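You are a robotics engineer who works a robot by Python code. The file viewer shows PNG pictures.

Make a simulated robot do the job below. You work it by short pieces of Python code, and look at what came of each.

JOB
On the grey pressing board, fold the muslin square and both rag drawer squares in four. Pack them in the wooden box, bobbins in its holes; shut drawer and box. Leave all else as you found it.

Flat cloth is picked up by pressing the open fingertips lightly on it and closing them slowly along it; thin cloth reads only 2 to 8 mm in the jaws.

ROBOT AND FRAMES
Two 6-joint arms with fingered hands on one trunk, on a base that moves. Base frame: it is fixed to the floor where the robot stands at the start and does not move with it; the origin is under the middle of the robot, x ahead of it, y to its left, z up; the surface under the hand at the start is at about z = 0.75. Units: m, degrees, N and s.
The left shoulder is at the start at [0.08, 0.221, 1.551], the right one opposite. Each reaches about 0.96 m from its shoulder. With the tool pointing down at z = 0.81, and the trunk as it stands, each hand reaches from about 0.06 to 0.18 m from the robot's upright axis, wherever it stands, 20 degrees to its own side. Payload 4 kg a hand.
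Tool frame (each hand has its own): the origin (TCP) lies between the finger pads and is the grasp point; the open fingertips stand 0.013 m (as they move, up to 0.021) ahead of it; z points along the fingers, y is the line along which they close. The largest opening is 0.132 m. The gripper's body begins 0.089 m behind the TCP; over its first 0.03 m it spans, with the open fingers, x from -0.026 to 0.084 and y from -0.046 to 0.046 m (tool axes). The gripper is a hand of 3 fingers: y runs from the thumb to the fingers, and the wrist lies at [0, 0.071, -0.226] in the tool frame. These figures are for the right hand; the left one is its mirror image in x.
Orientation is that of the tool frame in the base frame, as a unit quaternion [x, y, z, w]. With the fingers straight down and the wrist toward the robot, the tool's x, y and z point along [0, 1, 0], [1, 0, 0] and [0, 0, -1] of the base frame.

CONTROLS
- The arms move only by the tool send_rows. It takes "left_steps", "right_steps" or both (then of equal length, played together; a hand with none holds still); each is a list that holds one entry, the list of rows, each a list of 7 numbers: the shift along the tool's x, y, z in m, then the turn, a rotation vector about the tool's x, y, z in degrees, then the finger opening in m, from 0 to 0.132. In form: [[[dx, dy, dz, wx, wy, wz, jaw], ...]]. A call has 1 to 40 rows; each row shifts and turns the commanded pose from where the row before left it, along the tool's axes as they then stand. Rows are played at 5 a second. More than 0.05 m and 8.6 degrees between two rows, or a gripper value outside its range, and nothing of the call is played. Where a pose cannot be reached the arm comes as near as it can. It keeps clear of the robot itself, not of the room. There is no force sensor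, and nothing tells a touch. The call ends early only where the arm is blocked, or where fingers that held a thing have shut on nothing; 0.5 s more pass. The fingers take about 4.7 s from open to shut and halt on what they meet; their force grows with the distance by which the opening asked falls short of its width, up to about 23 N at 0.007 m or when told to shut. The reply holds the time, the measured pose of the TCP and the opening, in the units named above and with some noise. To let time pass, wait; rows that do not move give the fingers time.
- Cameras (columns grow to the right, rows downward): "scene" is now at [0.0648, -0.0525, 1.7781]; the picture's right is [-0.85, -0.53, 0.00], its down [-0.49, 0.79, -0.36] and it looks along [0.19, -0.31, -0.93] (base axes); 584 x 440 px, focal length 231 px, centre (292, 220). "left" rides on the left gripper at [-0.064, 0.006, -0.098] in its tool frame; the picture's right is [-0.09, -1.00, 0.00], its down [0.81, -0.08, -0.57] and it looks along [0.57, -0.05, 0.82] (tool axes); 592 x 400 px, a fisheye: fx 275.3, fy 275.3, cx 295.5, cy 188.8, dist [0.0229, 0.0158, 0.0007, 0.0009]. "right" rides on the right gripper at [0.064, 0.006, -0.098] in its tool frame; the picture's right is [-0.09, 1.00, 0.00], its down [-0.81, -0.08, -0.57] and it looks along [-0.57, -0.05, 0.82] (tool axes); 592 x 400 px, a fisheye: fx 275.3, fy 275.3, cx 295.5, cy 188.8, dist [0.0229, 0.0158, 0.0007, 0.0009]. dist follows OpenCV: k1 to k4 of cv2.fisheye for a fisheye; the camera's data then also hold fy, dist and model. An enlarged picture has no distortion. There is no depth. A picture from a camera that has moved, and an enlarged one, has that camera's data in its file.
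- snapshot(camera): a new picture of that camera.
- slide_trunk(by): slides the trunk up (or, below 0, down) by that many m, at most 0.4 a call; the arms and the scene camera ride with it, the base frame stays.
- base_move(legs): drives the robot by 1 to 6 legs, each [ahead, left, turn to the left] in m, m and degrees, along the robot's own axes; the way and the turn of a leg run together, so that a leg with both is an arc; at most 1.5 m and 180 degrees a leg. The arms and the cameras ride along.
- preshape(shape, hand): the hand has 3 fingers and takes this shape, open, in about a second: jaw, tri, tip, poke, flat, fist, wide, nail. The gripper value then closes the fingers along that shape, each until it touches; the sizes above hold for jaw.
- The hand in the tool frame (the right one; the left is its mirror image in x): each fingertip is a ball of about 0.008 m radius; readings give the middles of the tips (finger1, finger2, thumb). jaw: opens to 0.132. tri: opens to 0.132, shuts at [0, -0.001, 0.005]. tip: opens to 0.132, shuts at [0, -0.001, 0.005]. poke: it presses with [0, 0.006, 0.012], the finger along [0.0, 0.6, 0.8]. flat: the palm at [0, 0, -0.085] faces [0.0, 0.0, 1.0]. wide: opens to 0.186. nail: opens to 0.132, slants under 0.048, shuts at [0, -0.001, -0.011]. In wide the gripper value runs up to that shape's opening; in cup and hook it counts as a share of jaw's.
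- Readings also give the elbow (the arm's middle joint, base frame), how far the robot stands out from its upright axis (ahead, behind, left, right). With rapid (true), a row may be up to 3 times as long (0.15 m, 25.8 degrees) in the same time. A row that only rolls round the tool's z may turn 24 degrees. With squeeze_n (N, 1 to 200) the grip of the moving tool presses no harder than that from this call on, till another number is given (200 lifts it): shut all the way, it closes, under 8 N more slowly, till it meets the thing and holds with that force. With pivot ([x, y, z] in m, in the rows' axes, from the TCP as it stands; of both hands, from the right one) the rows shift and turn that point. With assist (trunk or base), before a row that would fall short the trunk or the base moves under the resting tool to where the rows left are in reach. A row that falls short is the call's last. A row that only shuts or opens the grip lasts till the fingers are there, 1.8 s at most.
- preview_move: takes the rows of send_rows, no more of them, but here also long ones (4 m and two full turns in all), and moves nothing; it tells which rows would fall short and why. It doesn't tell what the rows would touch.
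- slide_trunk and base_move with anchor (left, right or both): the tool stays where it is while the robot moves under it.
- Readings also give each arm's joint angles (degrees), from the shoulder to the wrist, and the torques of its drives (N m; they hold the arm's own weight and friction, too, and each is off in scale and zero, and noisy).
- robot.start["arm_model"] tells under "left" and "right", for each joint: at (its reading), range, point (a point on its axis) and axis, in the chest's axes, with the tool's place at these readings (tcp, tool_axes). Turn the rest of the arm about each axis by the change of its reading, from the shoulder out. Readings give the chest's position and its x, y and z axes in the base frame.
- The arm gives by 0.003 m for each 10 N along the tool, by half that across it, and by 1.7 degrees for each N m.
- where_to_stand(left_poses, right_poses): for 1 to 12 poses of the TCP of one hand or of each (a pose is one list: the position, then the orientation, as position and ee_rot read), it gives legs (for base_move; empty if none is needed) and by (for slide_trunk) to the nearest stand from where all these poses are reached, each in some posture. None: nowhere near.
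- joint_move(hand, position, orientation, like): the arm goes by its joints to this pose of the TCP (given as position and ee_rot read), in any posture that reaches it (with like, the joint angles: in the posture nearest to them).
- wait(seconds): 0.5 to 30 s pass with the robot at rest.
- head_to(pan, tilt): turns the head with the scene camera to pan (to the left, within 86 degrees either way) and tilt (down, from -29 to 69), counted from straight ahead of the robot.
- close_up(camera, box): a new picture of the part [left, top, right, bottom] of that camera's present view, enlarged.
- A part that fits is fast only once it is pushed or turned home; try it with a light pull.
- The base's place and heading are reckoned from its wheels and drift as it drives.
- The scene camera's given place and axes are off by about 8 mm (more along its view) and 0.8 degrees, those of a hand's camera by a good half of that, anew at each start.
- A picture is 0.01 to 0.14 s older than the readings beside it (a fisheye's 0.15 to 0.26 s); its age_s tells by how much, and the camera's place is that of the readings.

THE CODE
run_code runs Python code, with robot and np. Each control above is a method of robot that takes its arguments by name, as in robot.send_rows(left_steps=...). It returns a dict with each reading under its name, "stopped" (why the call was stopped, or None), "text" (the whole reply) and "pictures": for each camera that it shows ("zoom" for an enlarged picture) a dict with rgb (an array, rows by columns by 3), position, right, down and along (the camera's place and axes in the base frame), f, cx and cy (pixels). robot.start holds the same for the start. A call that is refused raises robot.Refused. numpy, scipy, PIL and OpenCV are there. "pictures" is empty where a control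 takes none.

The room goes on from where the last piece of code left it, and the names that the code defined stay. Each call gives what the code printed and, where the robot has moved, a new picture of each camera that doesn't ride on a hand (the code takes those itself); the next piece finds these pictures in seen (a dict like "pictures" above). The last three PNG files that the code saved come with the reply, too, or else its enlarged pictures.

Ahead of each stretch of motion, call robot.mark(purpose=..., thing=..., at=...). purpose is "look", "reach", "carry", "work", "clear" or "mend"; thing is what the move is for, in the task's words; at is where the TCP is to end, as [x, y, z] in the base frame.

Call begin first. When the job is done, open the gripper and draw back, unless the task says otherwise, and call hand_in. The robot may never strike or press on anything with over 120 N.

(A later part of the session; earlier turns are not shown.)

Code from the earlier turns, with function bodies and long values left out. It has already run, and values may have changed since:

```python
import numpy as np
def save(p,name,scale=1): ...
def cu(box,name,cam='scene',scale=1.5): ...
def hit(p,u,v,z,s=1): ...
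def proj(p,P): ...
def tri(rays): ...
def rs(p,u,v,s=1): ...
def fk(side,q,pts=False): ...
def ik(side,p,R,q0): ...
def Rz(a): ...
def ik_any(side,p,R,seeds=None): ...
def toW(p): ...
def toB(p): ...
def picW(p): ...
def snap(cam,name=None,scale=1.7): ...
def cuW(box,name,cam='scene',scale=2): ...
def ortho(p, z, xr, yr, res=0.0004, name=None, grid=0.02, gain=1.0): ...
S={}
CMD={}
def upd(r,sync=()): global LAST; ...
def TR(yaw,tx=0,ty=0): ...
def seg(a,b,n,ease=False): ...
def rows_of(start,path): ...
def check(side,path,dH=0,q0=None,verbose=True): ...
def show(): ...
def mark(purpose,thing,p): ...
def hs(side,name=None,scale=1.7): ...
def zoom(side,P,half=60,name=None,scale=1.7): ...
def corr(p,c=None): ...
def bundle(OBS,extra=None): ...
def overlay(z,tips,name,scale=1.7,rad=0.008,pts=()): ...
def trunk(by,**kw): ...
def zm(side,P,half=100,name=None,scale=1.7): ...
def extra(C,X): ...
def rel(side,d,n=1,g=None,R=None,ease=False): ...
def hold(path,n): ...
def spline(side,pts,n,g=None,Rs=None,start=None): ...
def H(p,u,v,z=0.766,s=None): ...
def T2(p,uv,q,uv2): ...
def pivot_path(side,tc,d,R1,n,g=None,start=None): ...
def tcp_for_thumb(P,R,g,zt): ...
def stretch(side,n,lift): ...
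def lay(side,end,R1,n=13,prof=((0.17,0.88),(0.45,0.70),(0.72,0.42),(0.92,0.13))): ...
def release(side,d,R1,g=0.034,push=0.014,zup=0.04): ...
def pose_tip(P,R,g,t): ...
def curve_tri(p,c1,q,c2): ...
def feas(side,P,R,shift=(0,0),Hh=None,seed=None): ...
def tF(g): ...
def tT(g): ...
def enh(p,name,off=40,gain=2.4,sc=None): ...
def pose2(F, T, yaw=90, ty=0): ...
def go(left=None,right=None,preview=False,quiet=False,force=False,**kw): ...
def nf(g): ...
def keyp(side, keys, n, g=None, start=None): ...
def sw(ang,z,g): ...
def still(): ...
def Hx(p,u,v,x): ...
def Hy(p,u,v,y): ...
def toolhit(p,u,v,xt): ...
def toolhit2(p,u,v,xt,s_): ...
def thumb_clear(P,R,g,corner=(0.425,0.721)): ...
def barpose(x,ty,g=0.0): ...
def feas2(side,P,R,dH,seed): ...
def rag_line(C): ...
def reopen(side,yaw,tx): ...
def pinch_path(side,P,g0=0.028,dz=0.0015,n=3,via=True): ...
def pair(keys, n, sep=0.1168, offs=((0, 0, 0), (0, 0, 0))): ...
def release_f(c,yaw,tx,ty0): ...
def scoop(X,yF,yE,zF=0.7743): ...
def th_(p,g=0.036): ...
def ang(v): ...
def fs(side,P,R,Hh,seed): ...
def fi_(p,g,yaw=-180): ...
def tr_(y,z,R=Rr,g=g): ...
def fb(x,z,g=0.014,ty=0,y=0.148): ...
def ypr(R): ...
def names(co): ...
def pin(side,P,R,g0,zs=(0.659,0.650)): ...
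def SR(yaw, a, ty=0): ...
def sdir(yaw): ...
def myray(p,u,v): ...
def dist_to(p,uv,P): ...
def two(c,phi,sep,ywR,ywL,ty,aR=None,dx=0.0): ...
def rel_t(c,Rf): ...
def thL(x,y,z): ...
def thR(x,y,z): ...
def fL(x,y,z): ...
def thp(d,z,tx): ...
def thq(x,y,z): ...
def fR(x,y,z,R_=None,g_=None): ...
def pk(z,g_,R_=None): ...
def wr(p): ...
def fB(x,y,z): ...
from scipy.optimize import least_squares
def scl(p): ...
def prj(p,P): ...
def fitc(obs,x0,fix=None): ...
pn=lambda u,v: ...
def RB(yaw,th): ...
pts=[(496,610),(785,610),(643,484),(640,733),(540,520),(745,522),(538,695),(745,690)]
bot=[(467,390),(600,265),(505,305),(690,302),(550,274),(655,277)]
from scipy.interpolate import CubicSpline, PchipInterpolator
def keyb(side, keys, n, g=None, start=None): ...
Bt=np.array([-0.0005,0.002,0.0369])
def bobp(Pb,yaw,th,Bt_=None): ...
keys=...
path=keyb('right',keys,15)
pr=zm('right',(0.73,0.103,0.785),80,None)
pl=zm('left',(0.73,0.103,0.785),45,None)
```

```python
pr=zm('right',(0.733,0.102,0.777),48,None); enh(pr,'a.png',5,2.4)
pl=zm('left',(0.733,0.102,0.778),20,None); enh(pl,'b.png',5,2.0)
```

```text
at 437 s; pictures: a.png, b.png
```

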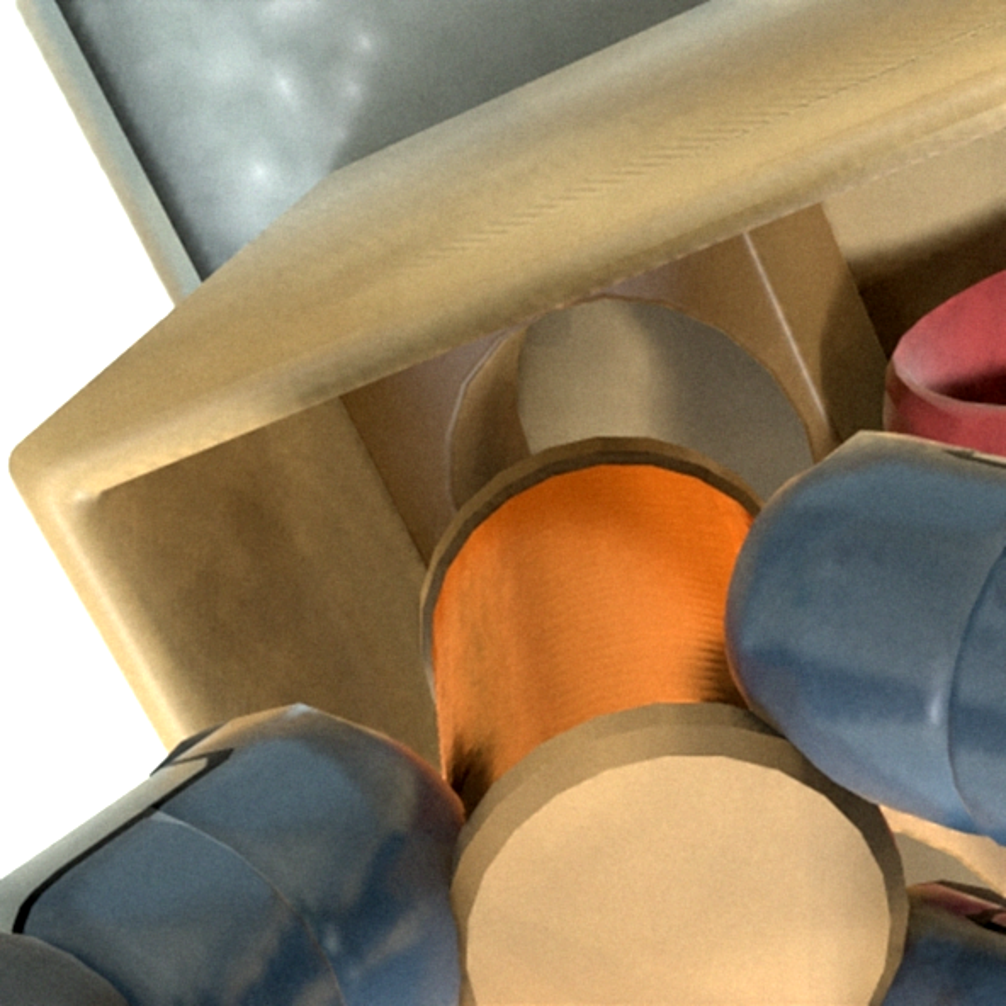

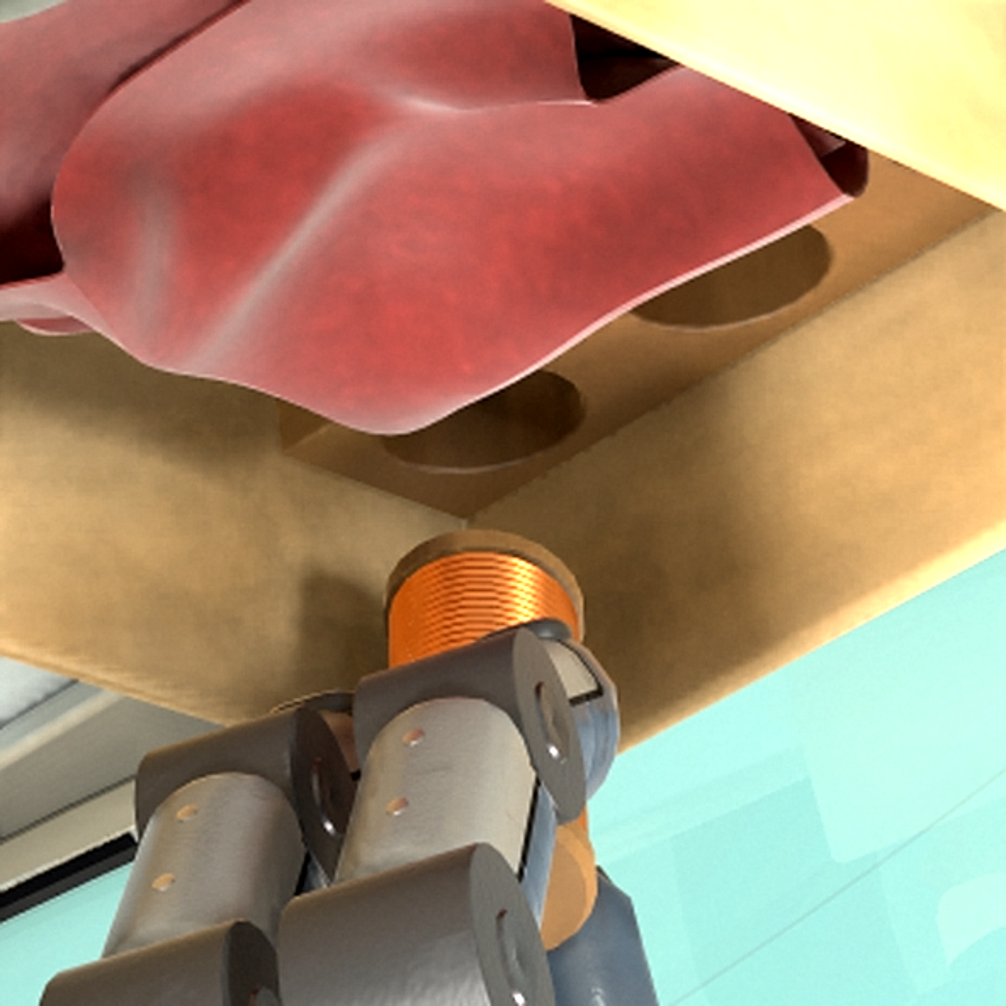

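```python
def rayp(p,u,v):
    a=H(p,u,v,0.70); b=H(p,u,v,0.80); return b,(a-b)/np.linalg.norm(a-b)
def circres(p,pts,C,n,r):
    out=[]
    for u,v in pts:
        o,d=rayp(p,u,v); t=((C-o)@n)/(d@n); Q=o+t*d; out.append(np.linalg.norm(Q-C)-r)
    return out
hr=[(449,460),(460,400),(500,340),(600,295),(680,312),(740,348),(790,400),(812,455)]
hl=[(383,443),(420,465),(470,470),(530,455),(570,430),(585,405),(570,380),(545,370)]
for z in (0.767,0.769,0.771):
    print(z,'R',fitc([(pr,hr)],[0.734,0.102,z,0.0115],{2:z}),'L',fitc([(pl,hl)],[0.734,0.102,z,0.0115],{2:z}))
print('joint',fitc([(pr,hr),(pl,hl)],[0.734,0.102,0.769,0.0115]))
br=[(420,620),(430,560),(470,497),(530,455),(600,437),(670,443),(720,468),(760,500)]
bl=[(387,595),(400,565),(430,540),(480,530),(530,540),(565,567),(583,605)]
tr_=[(467,930),(490,865),(540,810),(620,765),(700,755),(780,775),(850,825),(888,900),(880,970)]
Rr=S['right']['R']; Pr=S['right']['p']
def fitb(obs_b,obs_t,rb=0.0104,rt=0.0093,L=0.0335,free=False):
    def res(v):
        C=v[:3]; n=Rr@np.array([v[3],v[4],1.]); n/=np.linalg.norm(n); r=[]
        for p,pts in obs_b: r+=circres(p,pts,C,n,v[5])
        for p,pts in obs_t: r+=circres(p,pts,C-L*n,n,v[5]-rb+rt)
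        r.append((v[5]-rb)*3)
        return np.array(r)
    o=least_squares(res,np.r_[Pr+Rr@Bt,0,0,rb],x_scale=[.001,.001,.001,.03,.03,.001]); v=o.x
    n=Rr@np.array([v[3],v[4],1.]); n/=np.linalg.norm(n)
    print('flange c',v[:3].round(4),'tool',(Rr.T@(v[:3]-Pr)).round(4),'tilt in hand',np.degrees(v[3:5]).round(1),'r',v[5].round(4),'axis',n.round(3),'rms',(np.sqrt(np.mean(o.fun**2))*1000).round(2))
    return v[:3],n
fitb([(pr,br)],[(pr,tr_)]); Cb,nb=fitb([(pr,br),(pl,bl)],[(pr,tr_)])
```

```text
0.767 R (array([0.736 , 0.1019, 0.767 , 0.0116]), 0.11) L (array([0.7374, 0.1001, 0.767 , 0.0116]), 0.19)
0.769 R (array([0.7351, 0.1013, 0.769 , 0.0114]), 0.11) L (array([0.7343, 0.1028, 0.769 , 0.0115]), 0.18)
0.771 R (array([0.7342, 0.1007, 0.771 , 0.0113]), 0.11) L (array([0.7312, 0.1055, 0.771 , 0.0113]), 0.18)
joint (array([0.7355, 0.1016, 0.7682, 0.0115]), 0.15)
flange c [0.7312 0.1027 0.7874] tool [-0.0006  0.002   0.0334] tilt in hand [-0.4 -3.5] r 0.0104 axis [ 0.342 -0.136 -0.93 ] rms 0.07
flange c [0.7303 0.1022 0.79  ] tool [0.0002 0.0017 0.0306] tilt in hand [-1.5 -3.7] r 0.0103 axis [ 0.351 -0.12  -0.928] rms 0.24
at 437 s; pictures: none, as the robot has not moved
```

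```python
r=go(right=rel('right',(0.0042,-0.0007,-0.0135),2))
still()
pr=zm('right',(0.733,0.102,0.774),48,None); enh(pr,'a.png',5,2.4)
pl=zm('left',(0.733,0.102,0.775),20,None); enh(pl,'b.png',5,2.0)
```

```text
t 437.4
left p [0.4792 0.3182 0.8739] d(mm) [-0.8 -1.8 -1.1] rot [-0.1 -0.1 -0. ] g 0.035 tips [[-0.012, 0.0261, 0.0054], [0.0114, 0.0263, 0.0048], [-0.0001, -0.0271, 0.0038]]
right p [0.7273 0.104  0.8057] d(mm) [ 1.1 -0.9 -0.5] rot [-0.3  0.  -0.3] g 0.0123 tips [[0.0118, 0.0147, 0.0059], [-0.0119, 0.0161, 0.0059], [0.0007, -0.0139, 0.0038]]
at 437 s; pictures: scene, a.png, b.png
```

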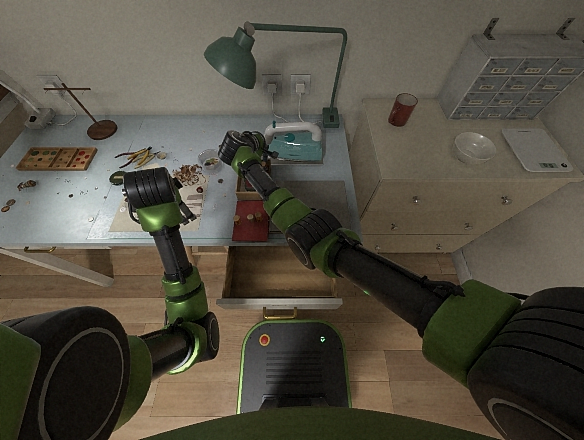

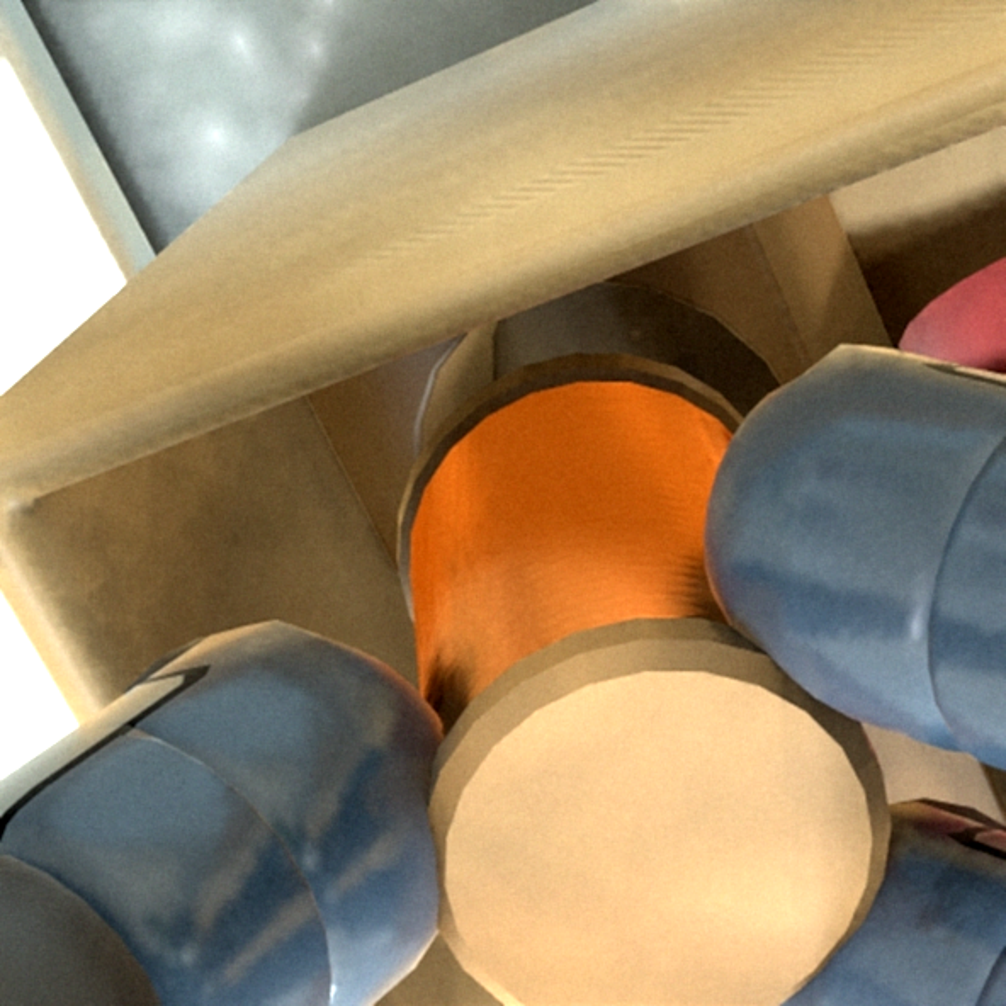

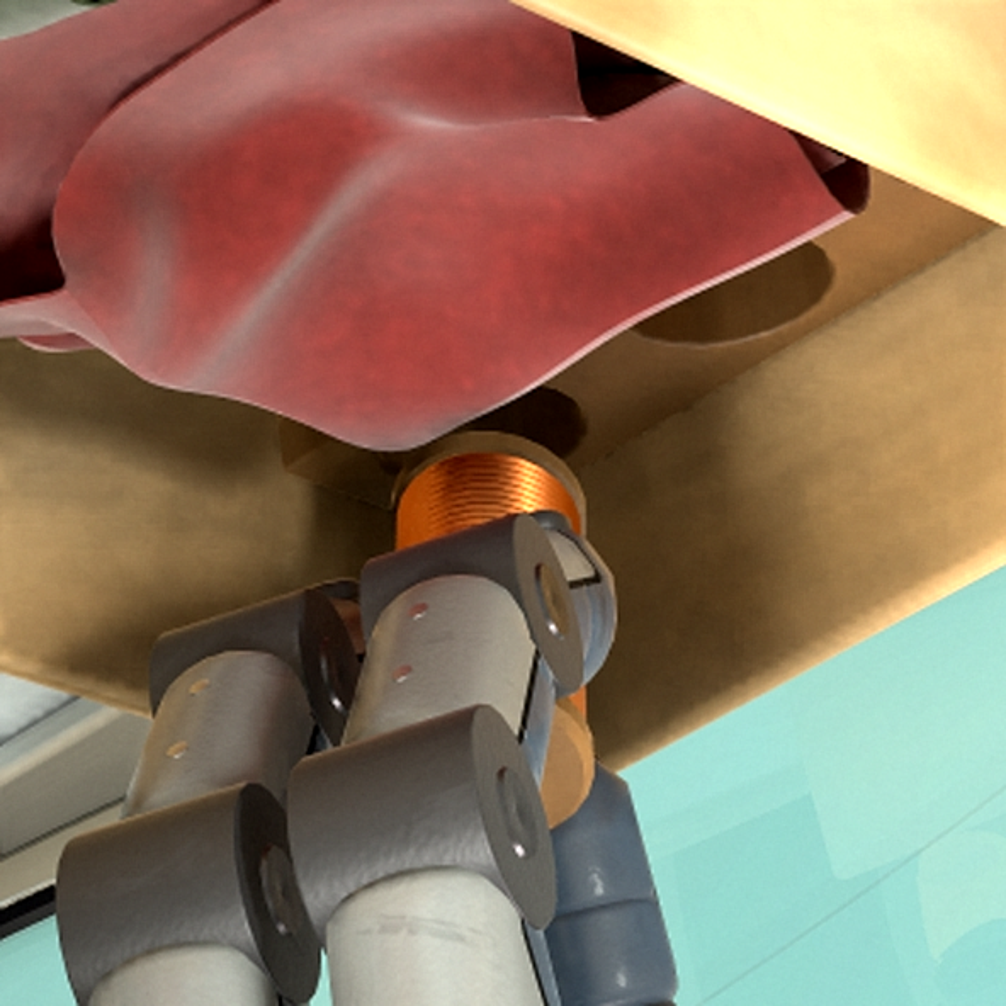

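```python
hr=[(417,440),(428,385),(465,335),(610,281),(680,300),(740,340),(778,382)]
hl=[(382,460),(586,425),(572,397),(545,388),(575,447)]
print('R',fitc([(pr,hr)],[0.734,0.102,0.7682,0.0115],{2:0.7682}),'joint',fitc([(pr,hr),(pl,hl)],[0.734,0.102,0.769,0.0115]))
br=[(397,540),(408,480),(445,420),(510,372),(580,353),(650,360),(700,380),(742,415)]
bl=[(392,495),(405,465),(440,440),(485,431),(535,442),(570,468),(587,505)]
tr_=[(443,860),(460,795),(510,735),(590,683),(680,671),(760,690),(830,740),(868,815),(860,900),(460,945)]
Rr=S['right']['R']; Pr=S['right']['p']; print(Pr)
fitb([(pr,br)],[(pr,tr_)]); Cb,nb=fitb([(pr,br),(pl,bl)],[(pr,tr_)])
```

```text
R (array([0.7351, 0.1004, 0.7682, 0.0114]), 0.07) joint (array([0.7354, 0.1012, 0.7682, 0.0118]), 0.29)
[0.7273 0.104  0.8057]
flange c [0.7348 0.1012 0.7744] tool [-0.0003  0.0021  0.0322] tilt in hand [-0.9 -3.3] r 0.0104 axis [ 0.341 -0.127 -0.931] rms 0.06
flange c [0.7346 0.1011 0.7761] tool [-0.0002  0.0017  0.0306] tilt in hand [-2.  -3.9] r 0.0104 axis [ 0.358 -0.113 -0.927] rms 0.37
at 437 s; pictures: none, as the robot has not moved
```

```python
r=go(right=rel('right',(0.0,0.0002,-0.0062),2))
still()
pr=zm('right',(0.733,0.102,0.774),48,None); enh(pr,'a.png',5,2.4)
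pl=zm('left',(0.733,0.102,0.775),20,None); enh(pl,'b.png',5,2.0)
```

```text
t 438.1
left p [0.4792 0.3183 0.8739] d(mm) [-0.8 -1.7 -1.1] rot [-0.1 -0.1 -0. ] g 0.035 tips [[-0.012, 0.0261, 0.0054], [0.0114, 0.0263, 0.0048], [-0.0001, -0.0271, 0.0038]]
right p [0.7275 0.1052 0.7995] d(mm) [ 1.3  0.1 -0.5] rot [-0.2 -0.1 -0.2] g 0.0123 tips [[0.0118, 0.0147, 0.0059], [-0.0119, 0.0161, 0.0059], [0.0007, -0.0139, 0.0038]]
at 438 s; pictures: scene, a.png, b.png
```

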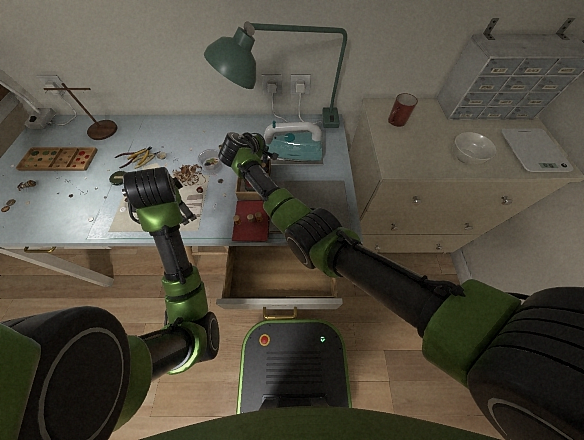

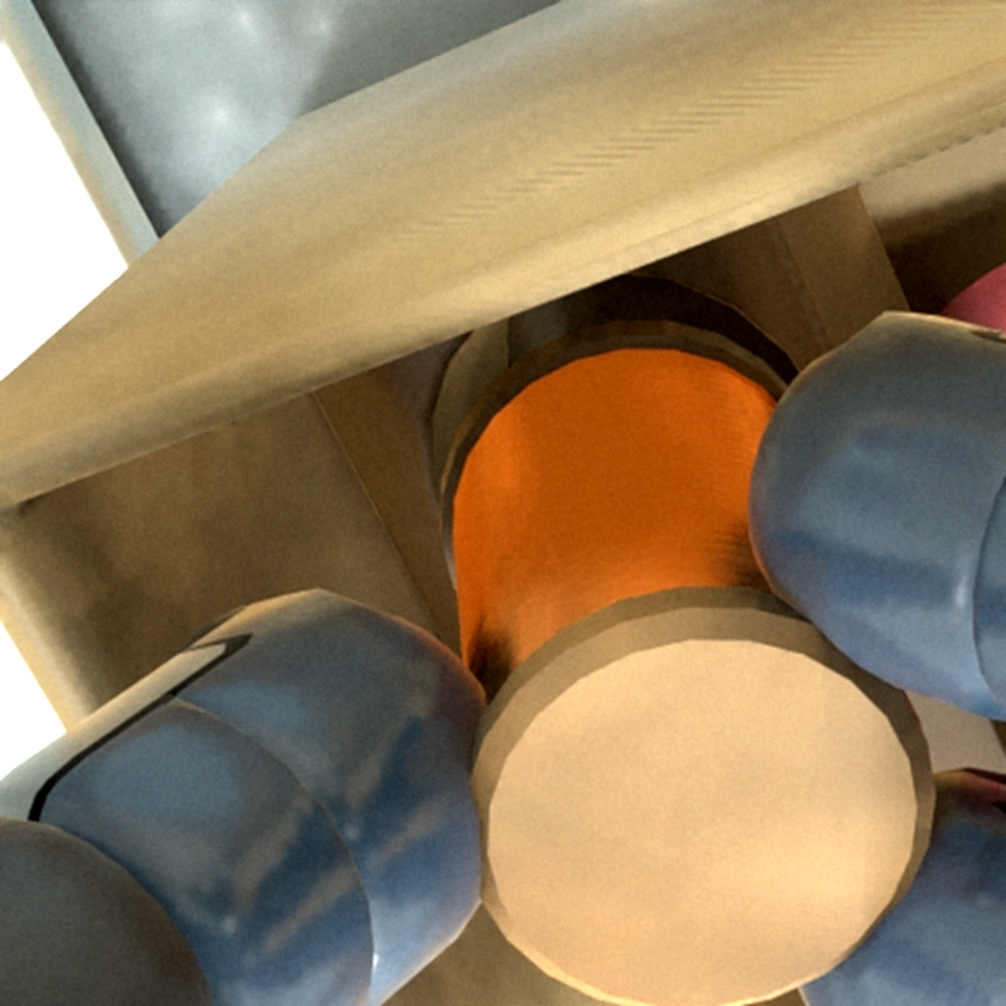

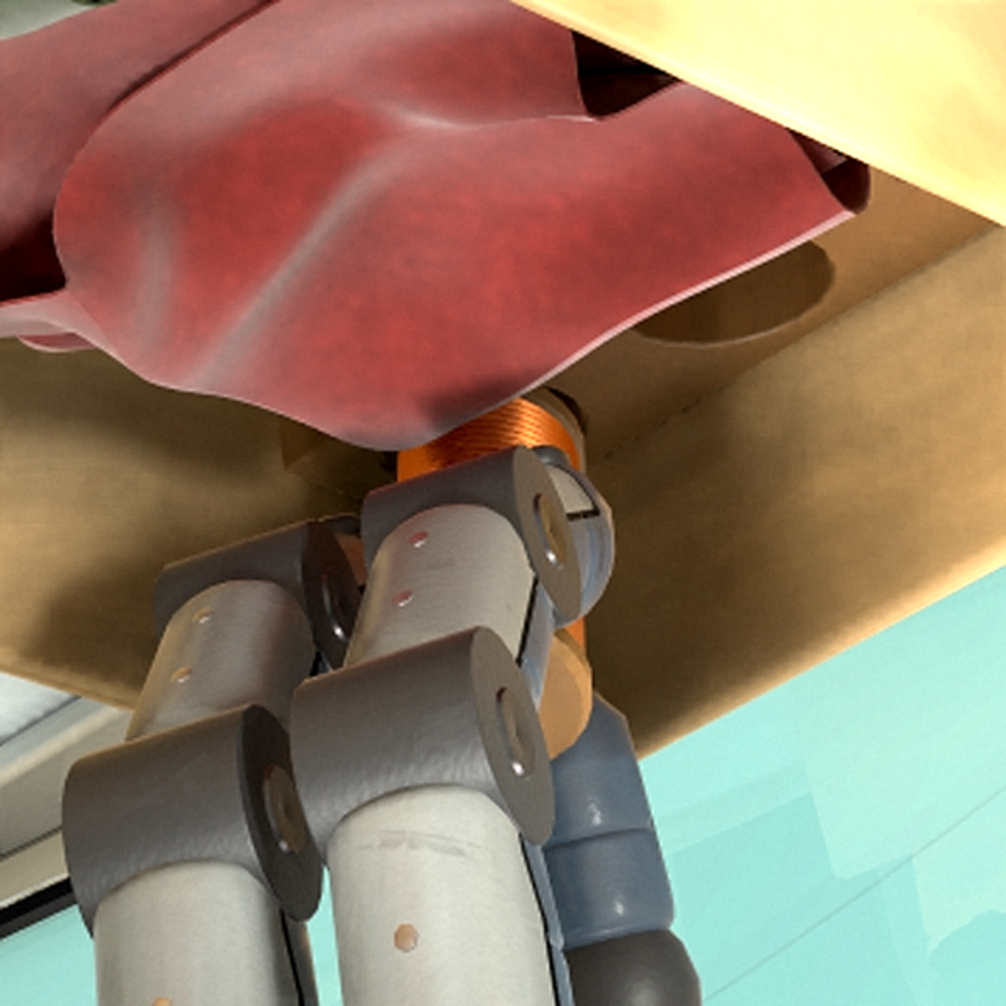

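```python
p1=rel('right',(-0.0003,-0.0008,-0.001),1)
p1+=[(p1[-1][0],p1[-1][1],0.0)]
p1+=[(p1[-1][0],p1[-1][1],0.0195)]
r=go(right=p1)
still()
pr=zm('right',(0.733,0.102,0.778),70,None); enh(pr,'a.png',5,2.4)
pl=zm('left',(0.733,0.102,0.78),25,None); enh(pl,'b.png',5,2.0)
```

```text
t 439.4
left p [0.4791 0.3183 0.8739] d(mm) [-0.9 -1.7 -1.1] rot [-0.1 -0.1 -0. ] g 0.035 tips [[-0.012, 0.0261, 0.0054], [0.0114, 0.0263, 0.0048], [-0.0001, -0.0271, 0.0038]]
right p [0.7276 0.1042 0.7983] d(mm) [ 1.7 -0.1 -0.7] rot [-0.2 -0.1 -0.2] g 0.0188 tips [[0.012, 0.0172, 0.0057], [-0.0125, 0.019, 0.0043], [-0.0001, -0.0166, 0.0032]]
at 440 s; pictures: scene, a.png, b.png
```

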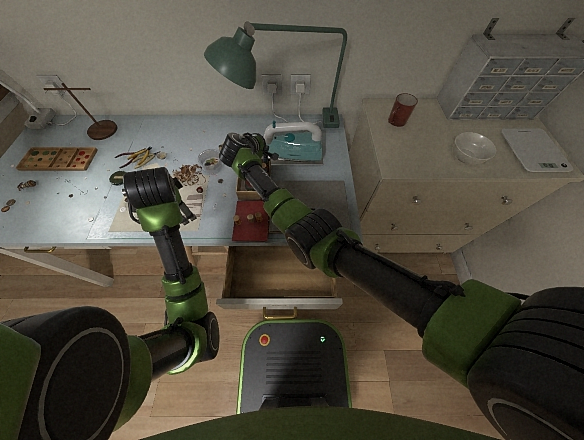

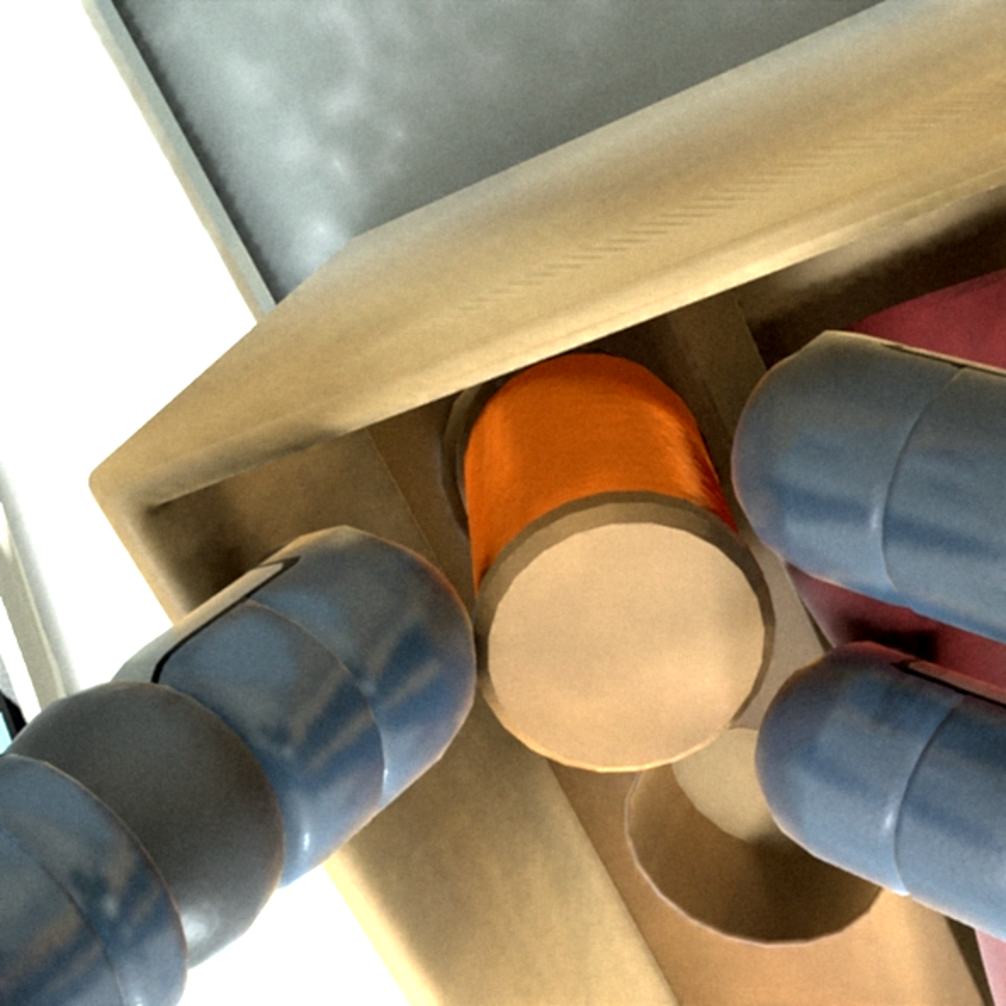

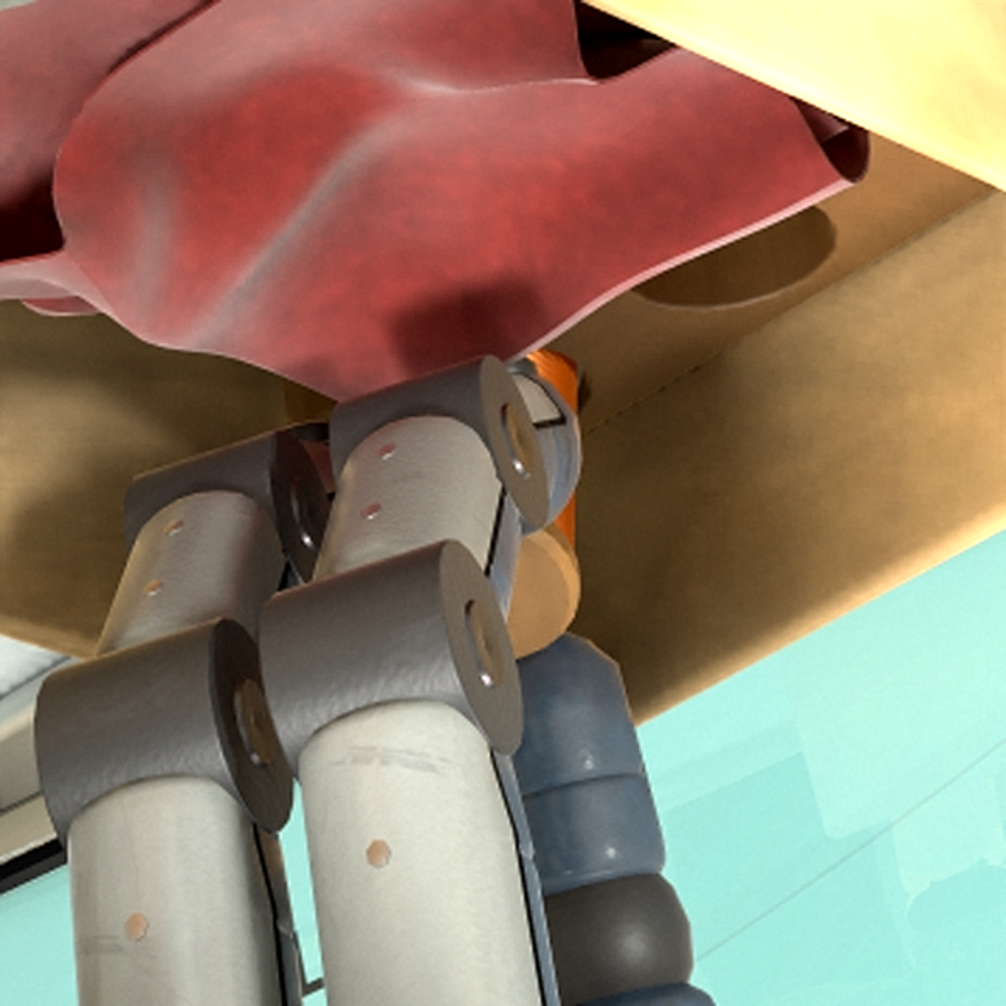

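```python
def fitface(obs,x0,r0=0.0093,w=3):
    def res(v):
        n=np.array([v[3],v[4],-1.]); n/=np.linalg.norm(n); r=[]
        for p,pts in obs: r+=circres(p,pts,v[:3],n,v[5])
        r.append((v[5]-r0)*w); return np.array(r)
    o=least_squares(res,np.r_[x0,0.2,-0.1,r0],x_scale=[.001,.001,.001,.03,.03,.001]); v=o.x
    print('c',v[:3].round(4),'slope',v[3:5].round(3),'r',v[5].round(4),'rms',(np.sqrt(np.mean(o.fun**2))*1000).round(2)); return v
v=fitface([(pr,[(489,650),(505,590),(555,540),(620,522),(690,532),(745,580),(763,650),(745,712),(690,755),(610,768),(530,736)])],[0.725,0.104,0.795])
Rr=S['right']['R']; Pr=S['right']['p']
print([ (Pr+Rr@t).round(4) for t in S['right']['tips']])
```

```text
c [0.7271 0.1053 0.7928] slope [ 0.329 -0.025] r 0.0093 rms 0.07
[array([0.7096, 0.0986, 0.7876]), array([0.7169, 0.122 , 0.7883]), array([0.7432, 0.0979, 0.8004])]
at 440 s; pictures: none, as the robot has not moved
```

```python
c=CMD['right']
mark('clear','bobbin',c[0]+np.array([-0.012,0.004,0.035]))
path=keyb('right',[(None,158,18),(c[0]+[-0.0005,0.0002,0.010],158,18),(c[0]+[-0.012,0.004,0.035],159,16)],4,g=0.024)
r=go(right=path)
still()
pr=zm('right',(0.733,0.11,0.778),70,None); enh(pr,'a.png',5,2.2)
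pl=zm('left',(0.733,0.11,0.78),25,None); enh(pl,'b.png',5,2.0)
```

```text
t 440.9
left p [0.4791 0.3183 0.8739] d(mm) [-0.9 -1.7 -1.1] rot [-0.1 -0.1 -0. ] g 0.035 tips [[-0.012, 0.0261, 0.0054], [0.0114, 0.0263, 0.0048], [-0.0001, -0.0271, 0.0038]]
right p [0.7151 0.1082 0.8334] d(mm) [ 1.2 -0.1 -0.6] rot [-0.   0.2 -0.2] g 0.0238 tips [[0.0117, 0.0205, 0.0052], [-0.0114, 0.0198, 0.0047], [-0.0002, -0.0208, 0.0044]]
at 441 s; pictures: scene, a.png, b.png
```

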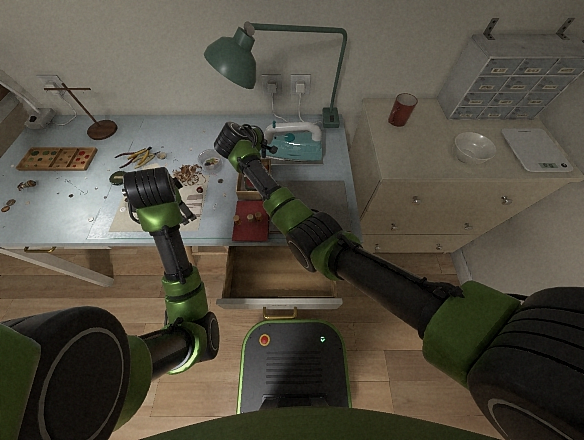

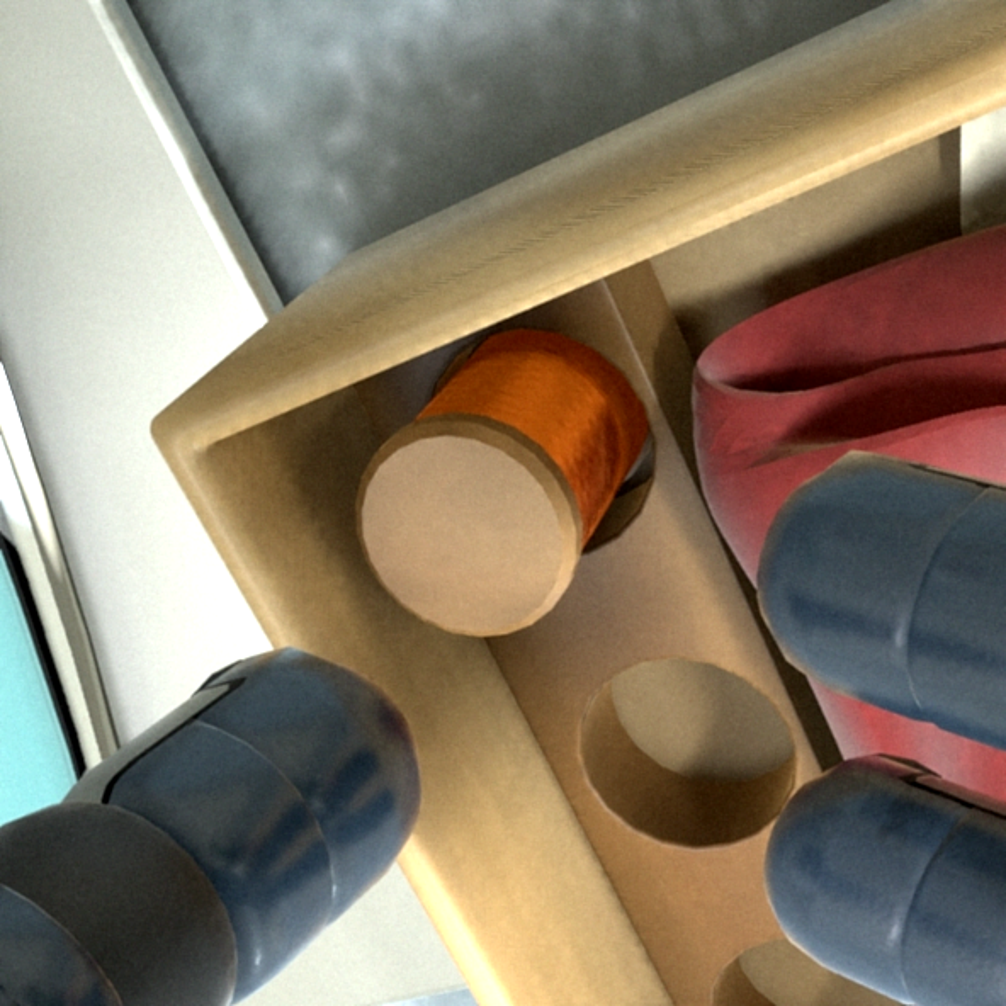

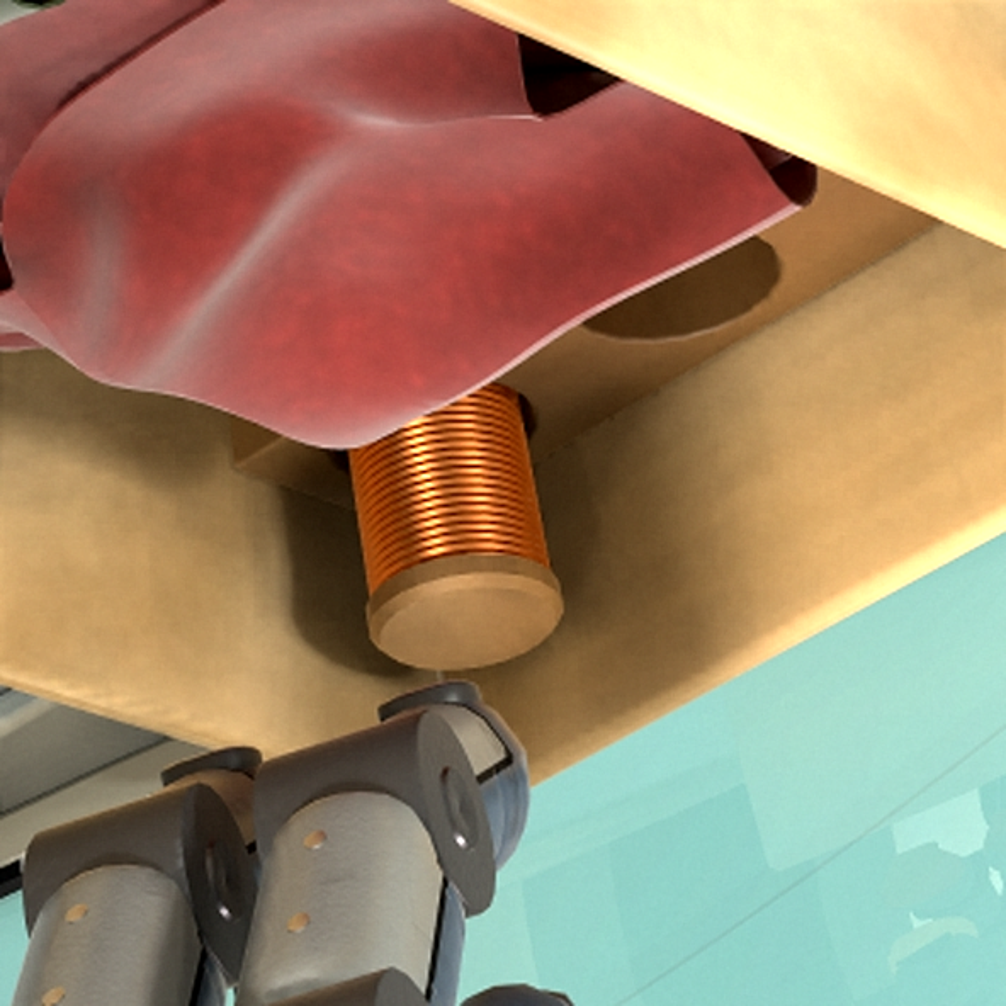

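```python
ta=[(364,520),(385,462),(440,436),(510,455),(555,510),(560,570),(525,620),(470,632),(405,600)]
tl=[(380,640),(400,610),(470,587),(530,595),(553,617),(520,652),(450,669),(400,660)]
print(fitc([(pr,ta),(pl,tl)],[0.735,0.101,0.789,0.0093]))
h2r=[(581,740),(600,685),(665,658),(735,675),(785,725),(795,775),(750,833),(690,847),(620,820)]
h2l=[(585,322),(620,336),(670,339),(730,325),(770,295),(781,270),(758,238)]
print(fitc([(pr,h2r),(pl,h2l)],[0.735,0.138,0.769,0.0115]), fitc([(pr,h2r)],[0.735,0.138,0.769,0.0115],{2:0.7682}))
pr2=zm('right',(0.733,0.165,0.772),70,None); enh(pr2,'a.png',5,2.2)
pl2=zm('left',(0.505,0.15,0.78),110,None); enh(pl2,'b.png',5,1.6)
```

```text
(array([0.7374, 0.1018, 0.7901, 0.0093]), 0.23)
(array([0.7368, 0.1389, 0.769 , 0.0117]), 0.37) (array([0.7369, 0.1391, 0.7682, 0.0117]), 0.14)
at 441 s; pictures: a.png, b.png
```

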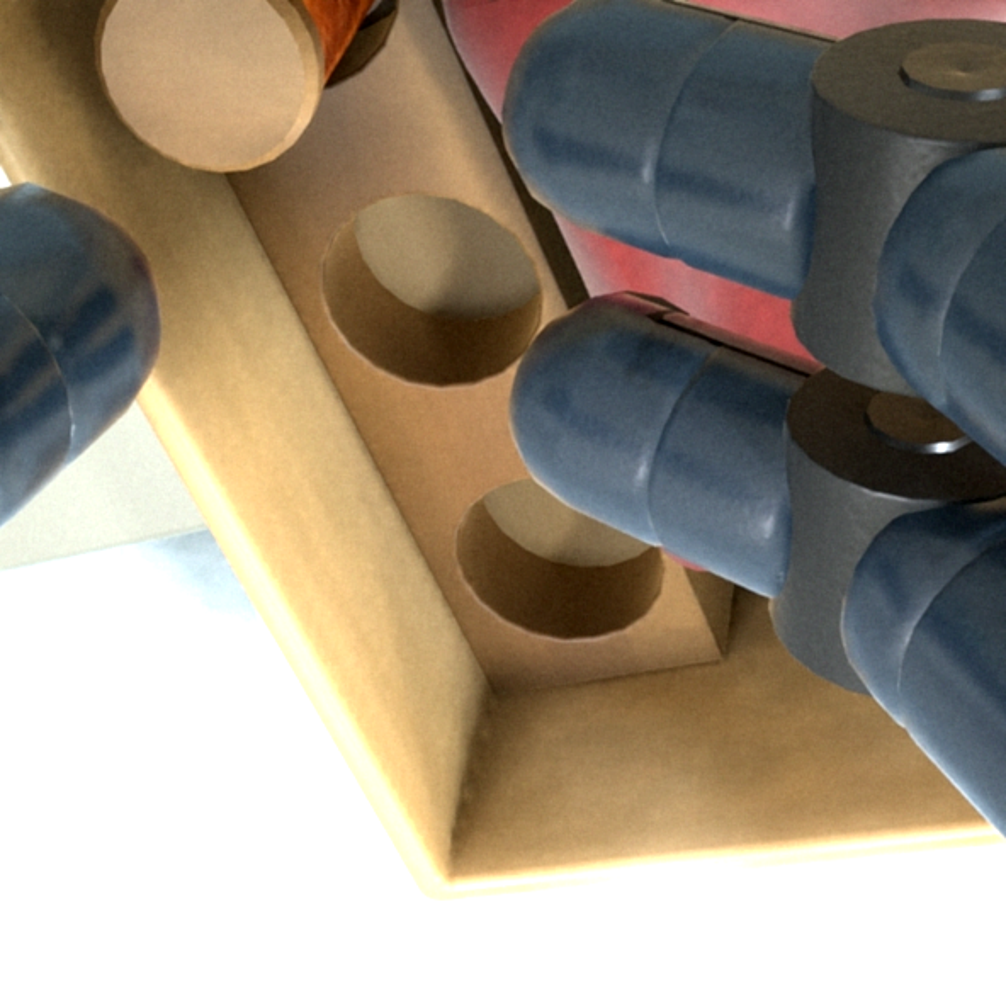

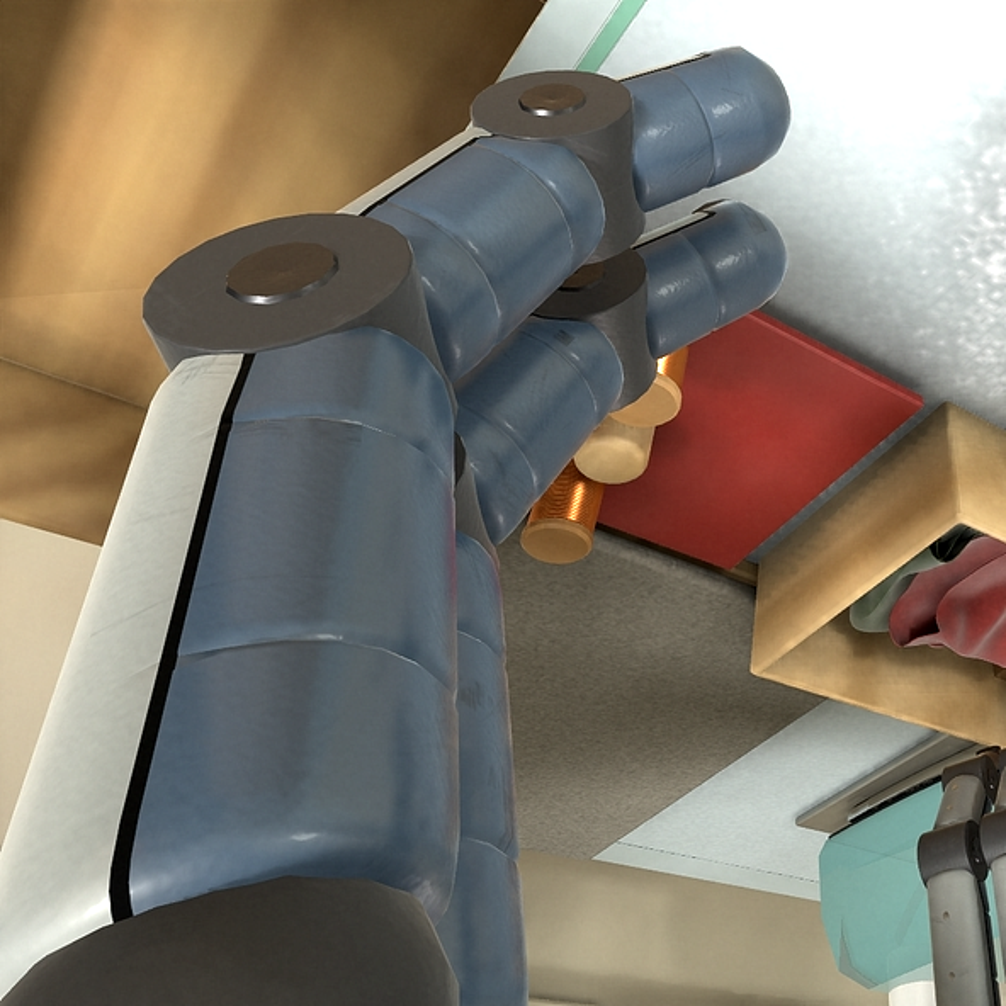

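```python
h3r=[(456,550),(480,497),(525,478),(663,570),(640,615),(570,640),(500,622),(465,585)]
print(fitc([(pr2,h3r)],[0.735,0.175,0.769,0.0115],{2:0.769}))
BC=np.array([0.499,0.184]); yawC=192
def pickxy(B,yaw): return np.array(B)-0.0017*TR(yaw)[:2,1]-np.array([0.001,0])
tC=pickxy(BC,yawC); print(tC)
path=keyb('right',[(None,159,16),((0.66,0.122,0.848),167,11),((0.55,0.165,0.845),185,3),((tC[0]+0.004,tC[1]-0.002,0.829),yawC,0),((tC[0],tC[1],0.818),yawC,0)],11,g=0.029)
e,Q=check('right',path)
r=go(right=path,preview=True); print(r['text'][:600] if isinstance(r,dict) else r)
Bt=np.array([-0.0003,0.0017,0.0335])
for yaw in (190,195,202):
    tgt=(bobp((0.735,0.175,0.769),yaw,18),RB(yaw,18),0.0)
    check('right',seg(path[-1],tgt,10),q0=Q[-1]); print(wr(tgt).round(3))
```

```text
(array([0.7368, 0.1757, 0.769 , 0.0118]), 0.18)
[0.4997 0.1844]
right ik err 0.0000 min [ -48.   26.    0.   61.  -45.  -85. -149.] max [ -37.   43.    0.   91.  -22.  -72. -122.] end [ -48.   26.    0.   90.  -23.  -83. -148.]
every row is in reach
right fingertips at the last pose, as now bent (base frame): [[0.479, -0.233, 0.813], [0.478, -0.209, 0.813], [0.52, -0.219, 0.814]]
every row is in reach
right fingertips at the last pose, as now bent (base frame): [[0.479, -0.233, 0.813], [0.478, -0.209, 0.813], [0.52, -0.219, 0.814]]
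right ik err 0.0000 min [ -47.   28.    0.   53.  -32.  -80. -148.] max [ -36.   43.    0.   88.  -23.  -45. -142.] end [ -36.   43.    0.   53.  -32.  -45. -142.]
[0.591 0.149 0.994]
right ik err 0.0000 min [ -47.   27.    0.   55.  -25.  -80. -151.] max [ -35.   42.    0.   88.  -23.  -43. -149.] end [ -35.   42.    0.   55.  -25.  -43. -150.]
[0.594 0.137 0.994]
right ik err 0.0000 min [ -47.   27.    0.   57.  -22.  -80. -163.] max [ -33.   41.    0.   88.  -15.  -41. -149.] end [ -33.   41.    0.   57.  -15.  -41. -163.]
[0.6   0.12  0.994]
at 441 s; pictures: scene
```

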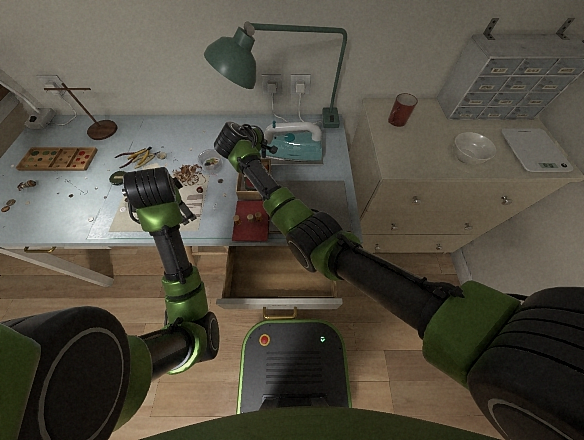

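```python
mark('reach','bobbin',(tC[0],tC[1],0.7957))
r=go(right=path)
still()
pr=zm('right',(BC[0],BC[1],0.79),70,None); enh(pr,'a.png',10,1.5)
```

```text
t 443.6
left p [0.4792 0.3183 0.8739] d(mm) [-0.8 -1.7 -1.1] rot [-0.1 -0.1 -0. ] g 0.035 tips [[-0.012, 0.0261, 0.0054], [0.0114, 0.0263, 0.0048], [-0.0001, -0.0271, 0.0038]]
right p [0.501  0.1849 0.8182] d(mm) [1.3 0.5 0.2] rot [-0.1  0.1 -0. ] g 0.0283 tips [[0.0122, 0.0226, 0.0045], [-0.0114, 0.0218, 0.0051], [-0.0005, -0.0245, 0.0039]]
at 444 s; pictures: scene, a.png
```

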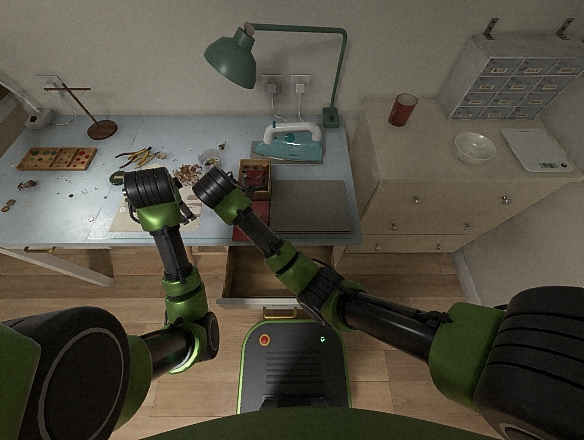

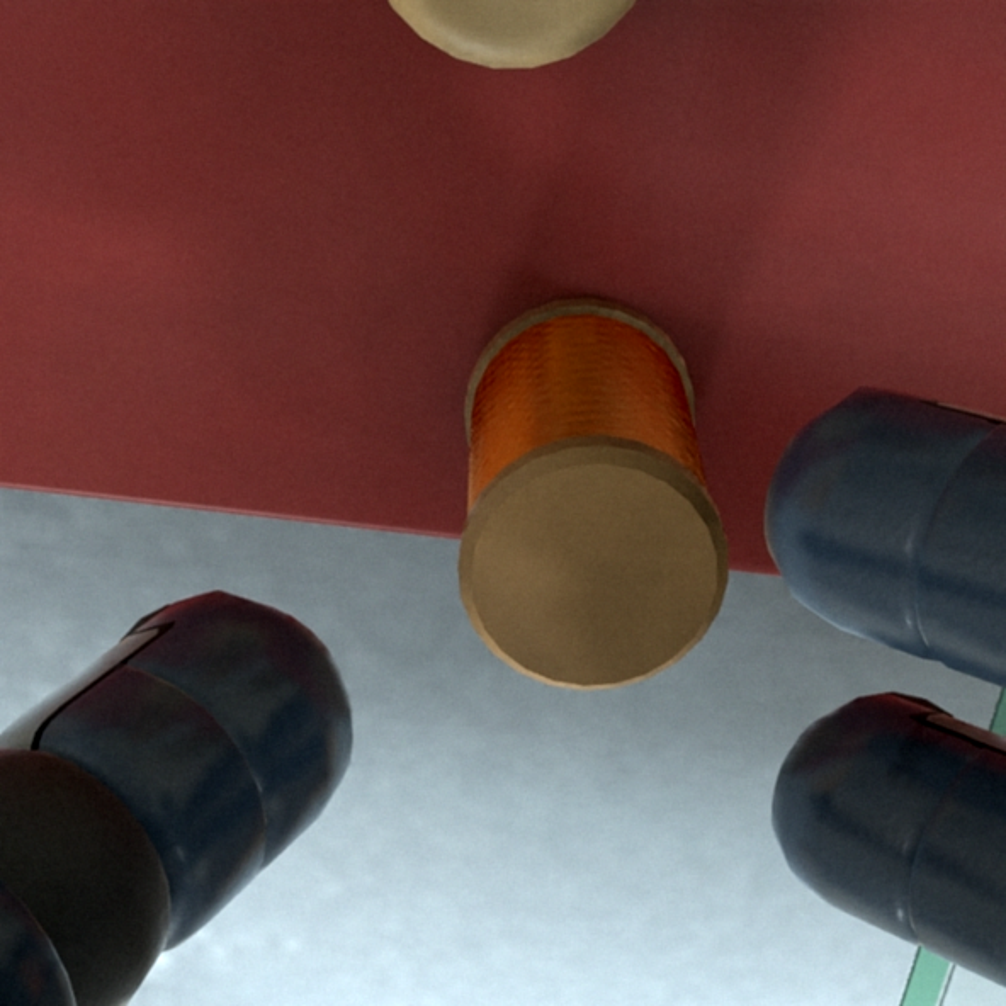

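```python
pts=[(471,570),(717,575),(595,463),(588,684),(510,495),(680,497),(505,647),(678,650)]
for z in (0.794,0.795,0.796):
    print(z,fitc([(pr,pts)],[0.499,0.184,z,0.0095],{2:z}))
bot=[(464,420),(695,410),(582,298),(500,330),(662,332)]
for z in (0.761,0.762,0.763):
    print(z,fitc([(pr,bot)],[0.499,0.184,z,0.0105],{2:z}))
```

```text
0.794 (array([0.4985, 0.1855, 0.794 , 0.0093]), 0.12)
0.795 (array([0.4986, 0.185 , 0.795 , 0.0092]), 0.12)
0.796 (array([0.4987, 0.1845, 0.796 , 0.0092]), 0.12)
0.761 (array([0.4986, 0.1856, 0.761 , 0.0105]), 0.07)
0.762 (array([0.4986, 0.1852, 0.762 , 0.0105]), 0.06)
0.763 (array([0.4987, 0.1848, 0.763 , 0.0104]), 0.06)
at 444 s; pictures: none, as the robot has not moved
```

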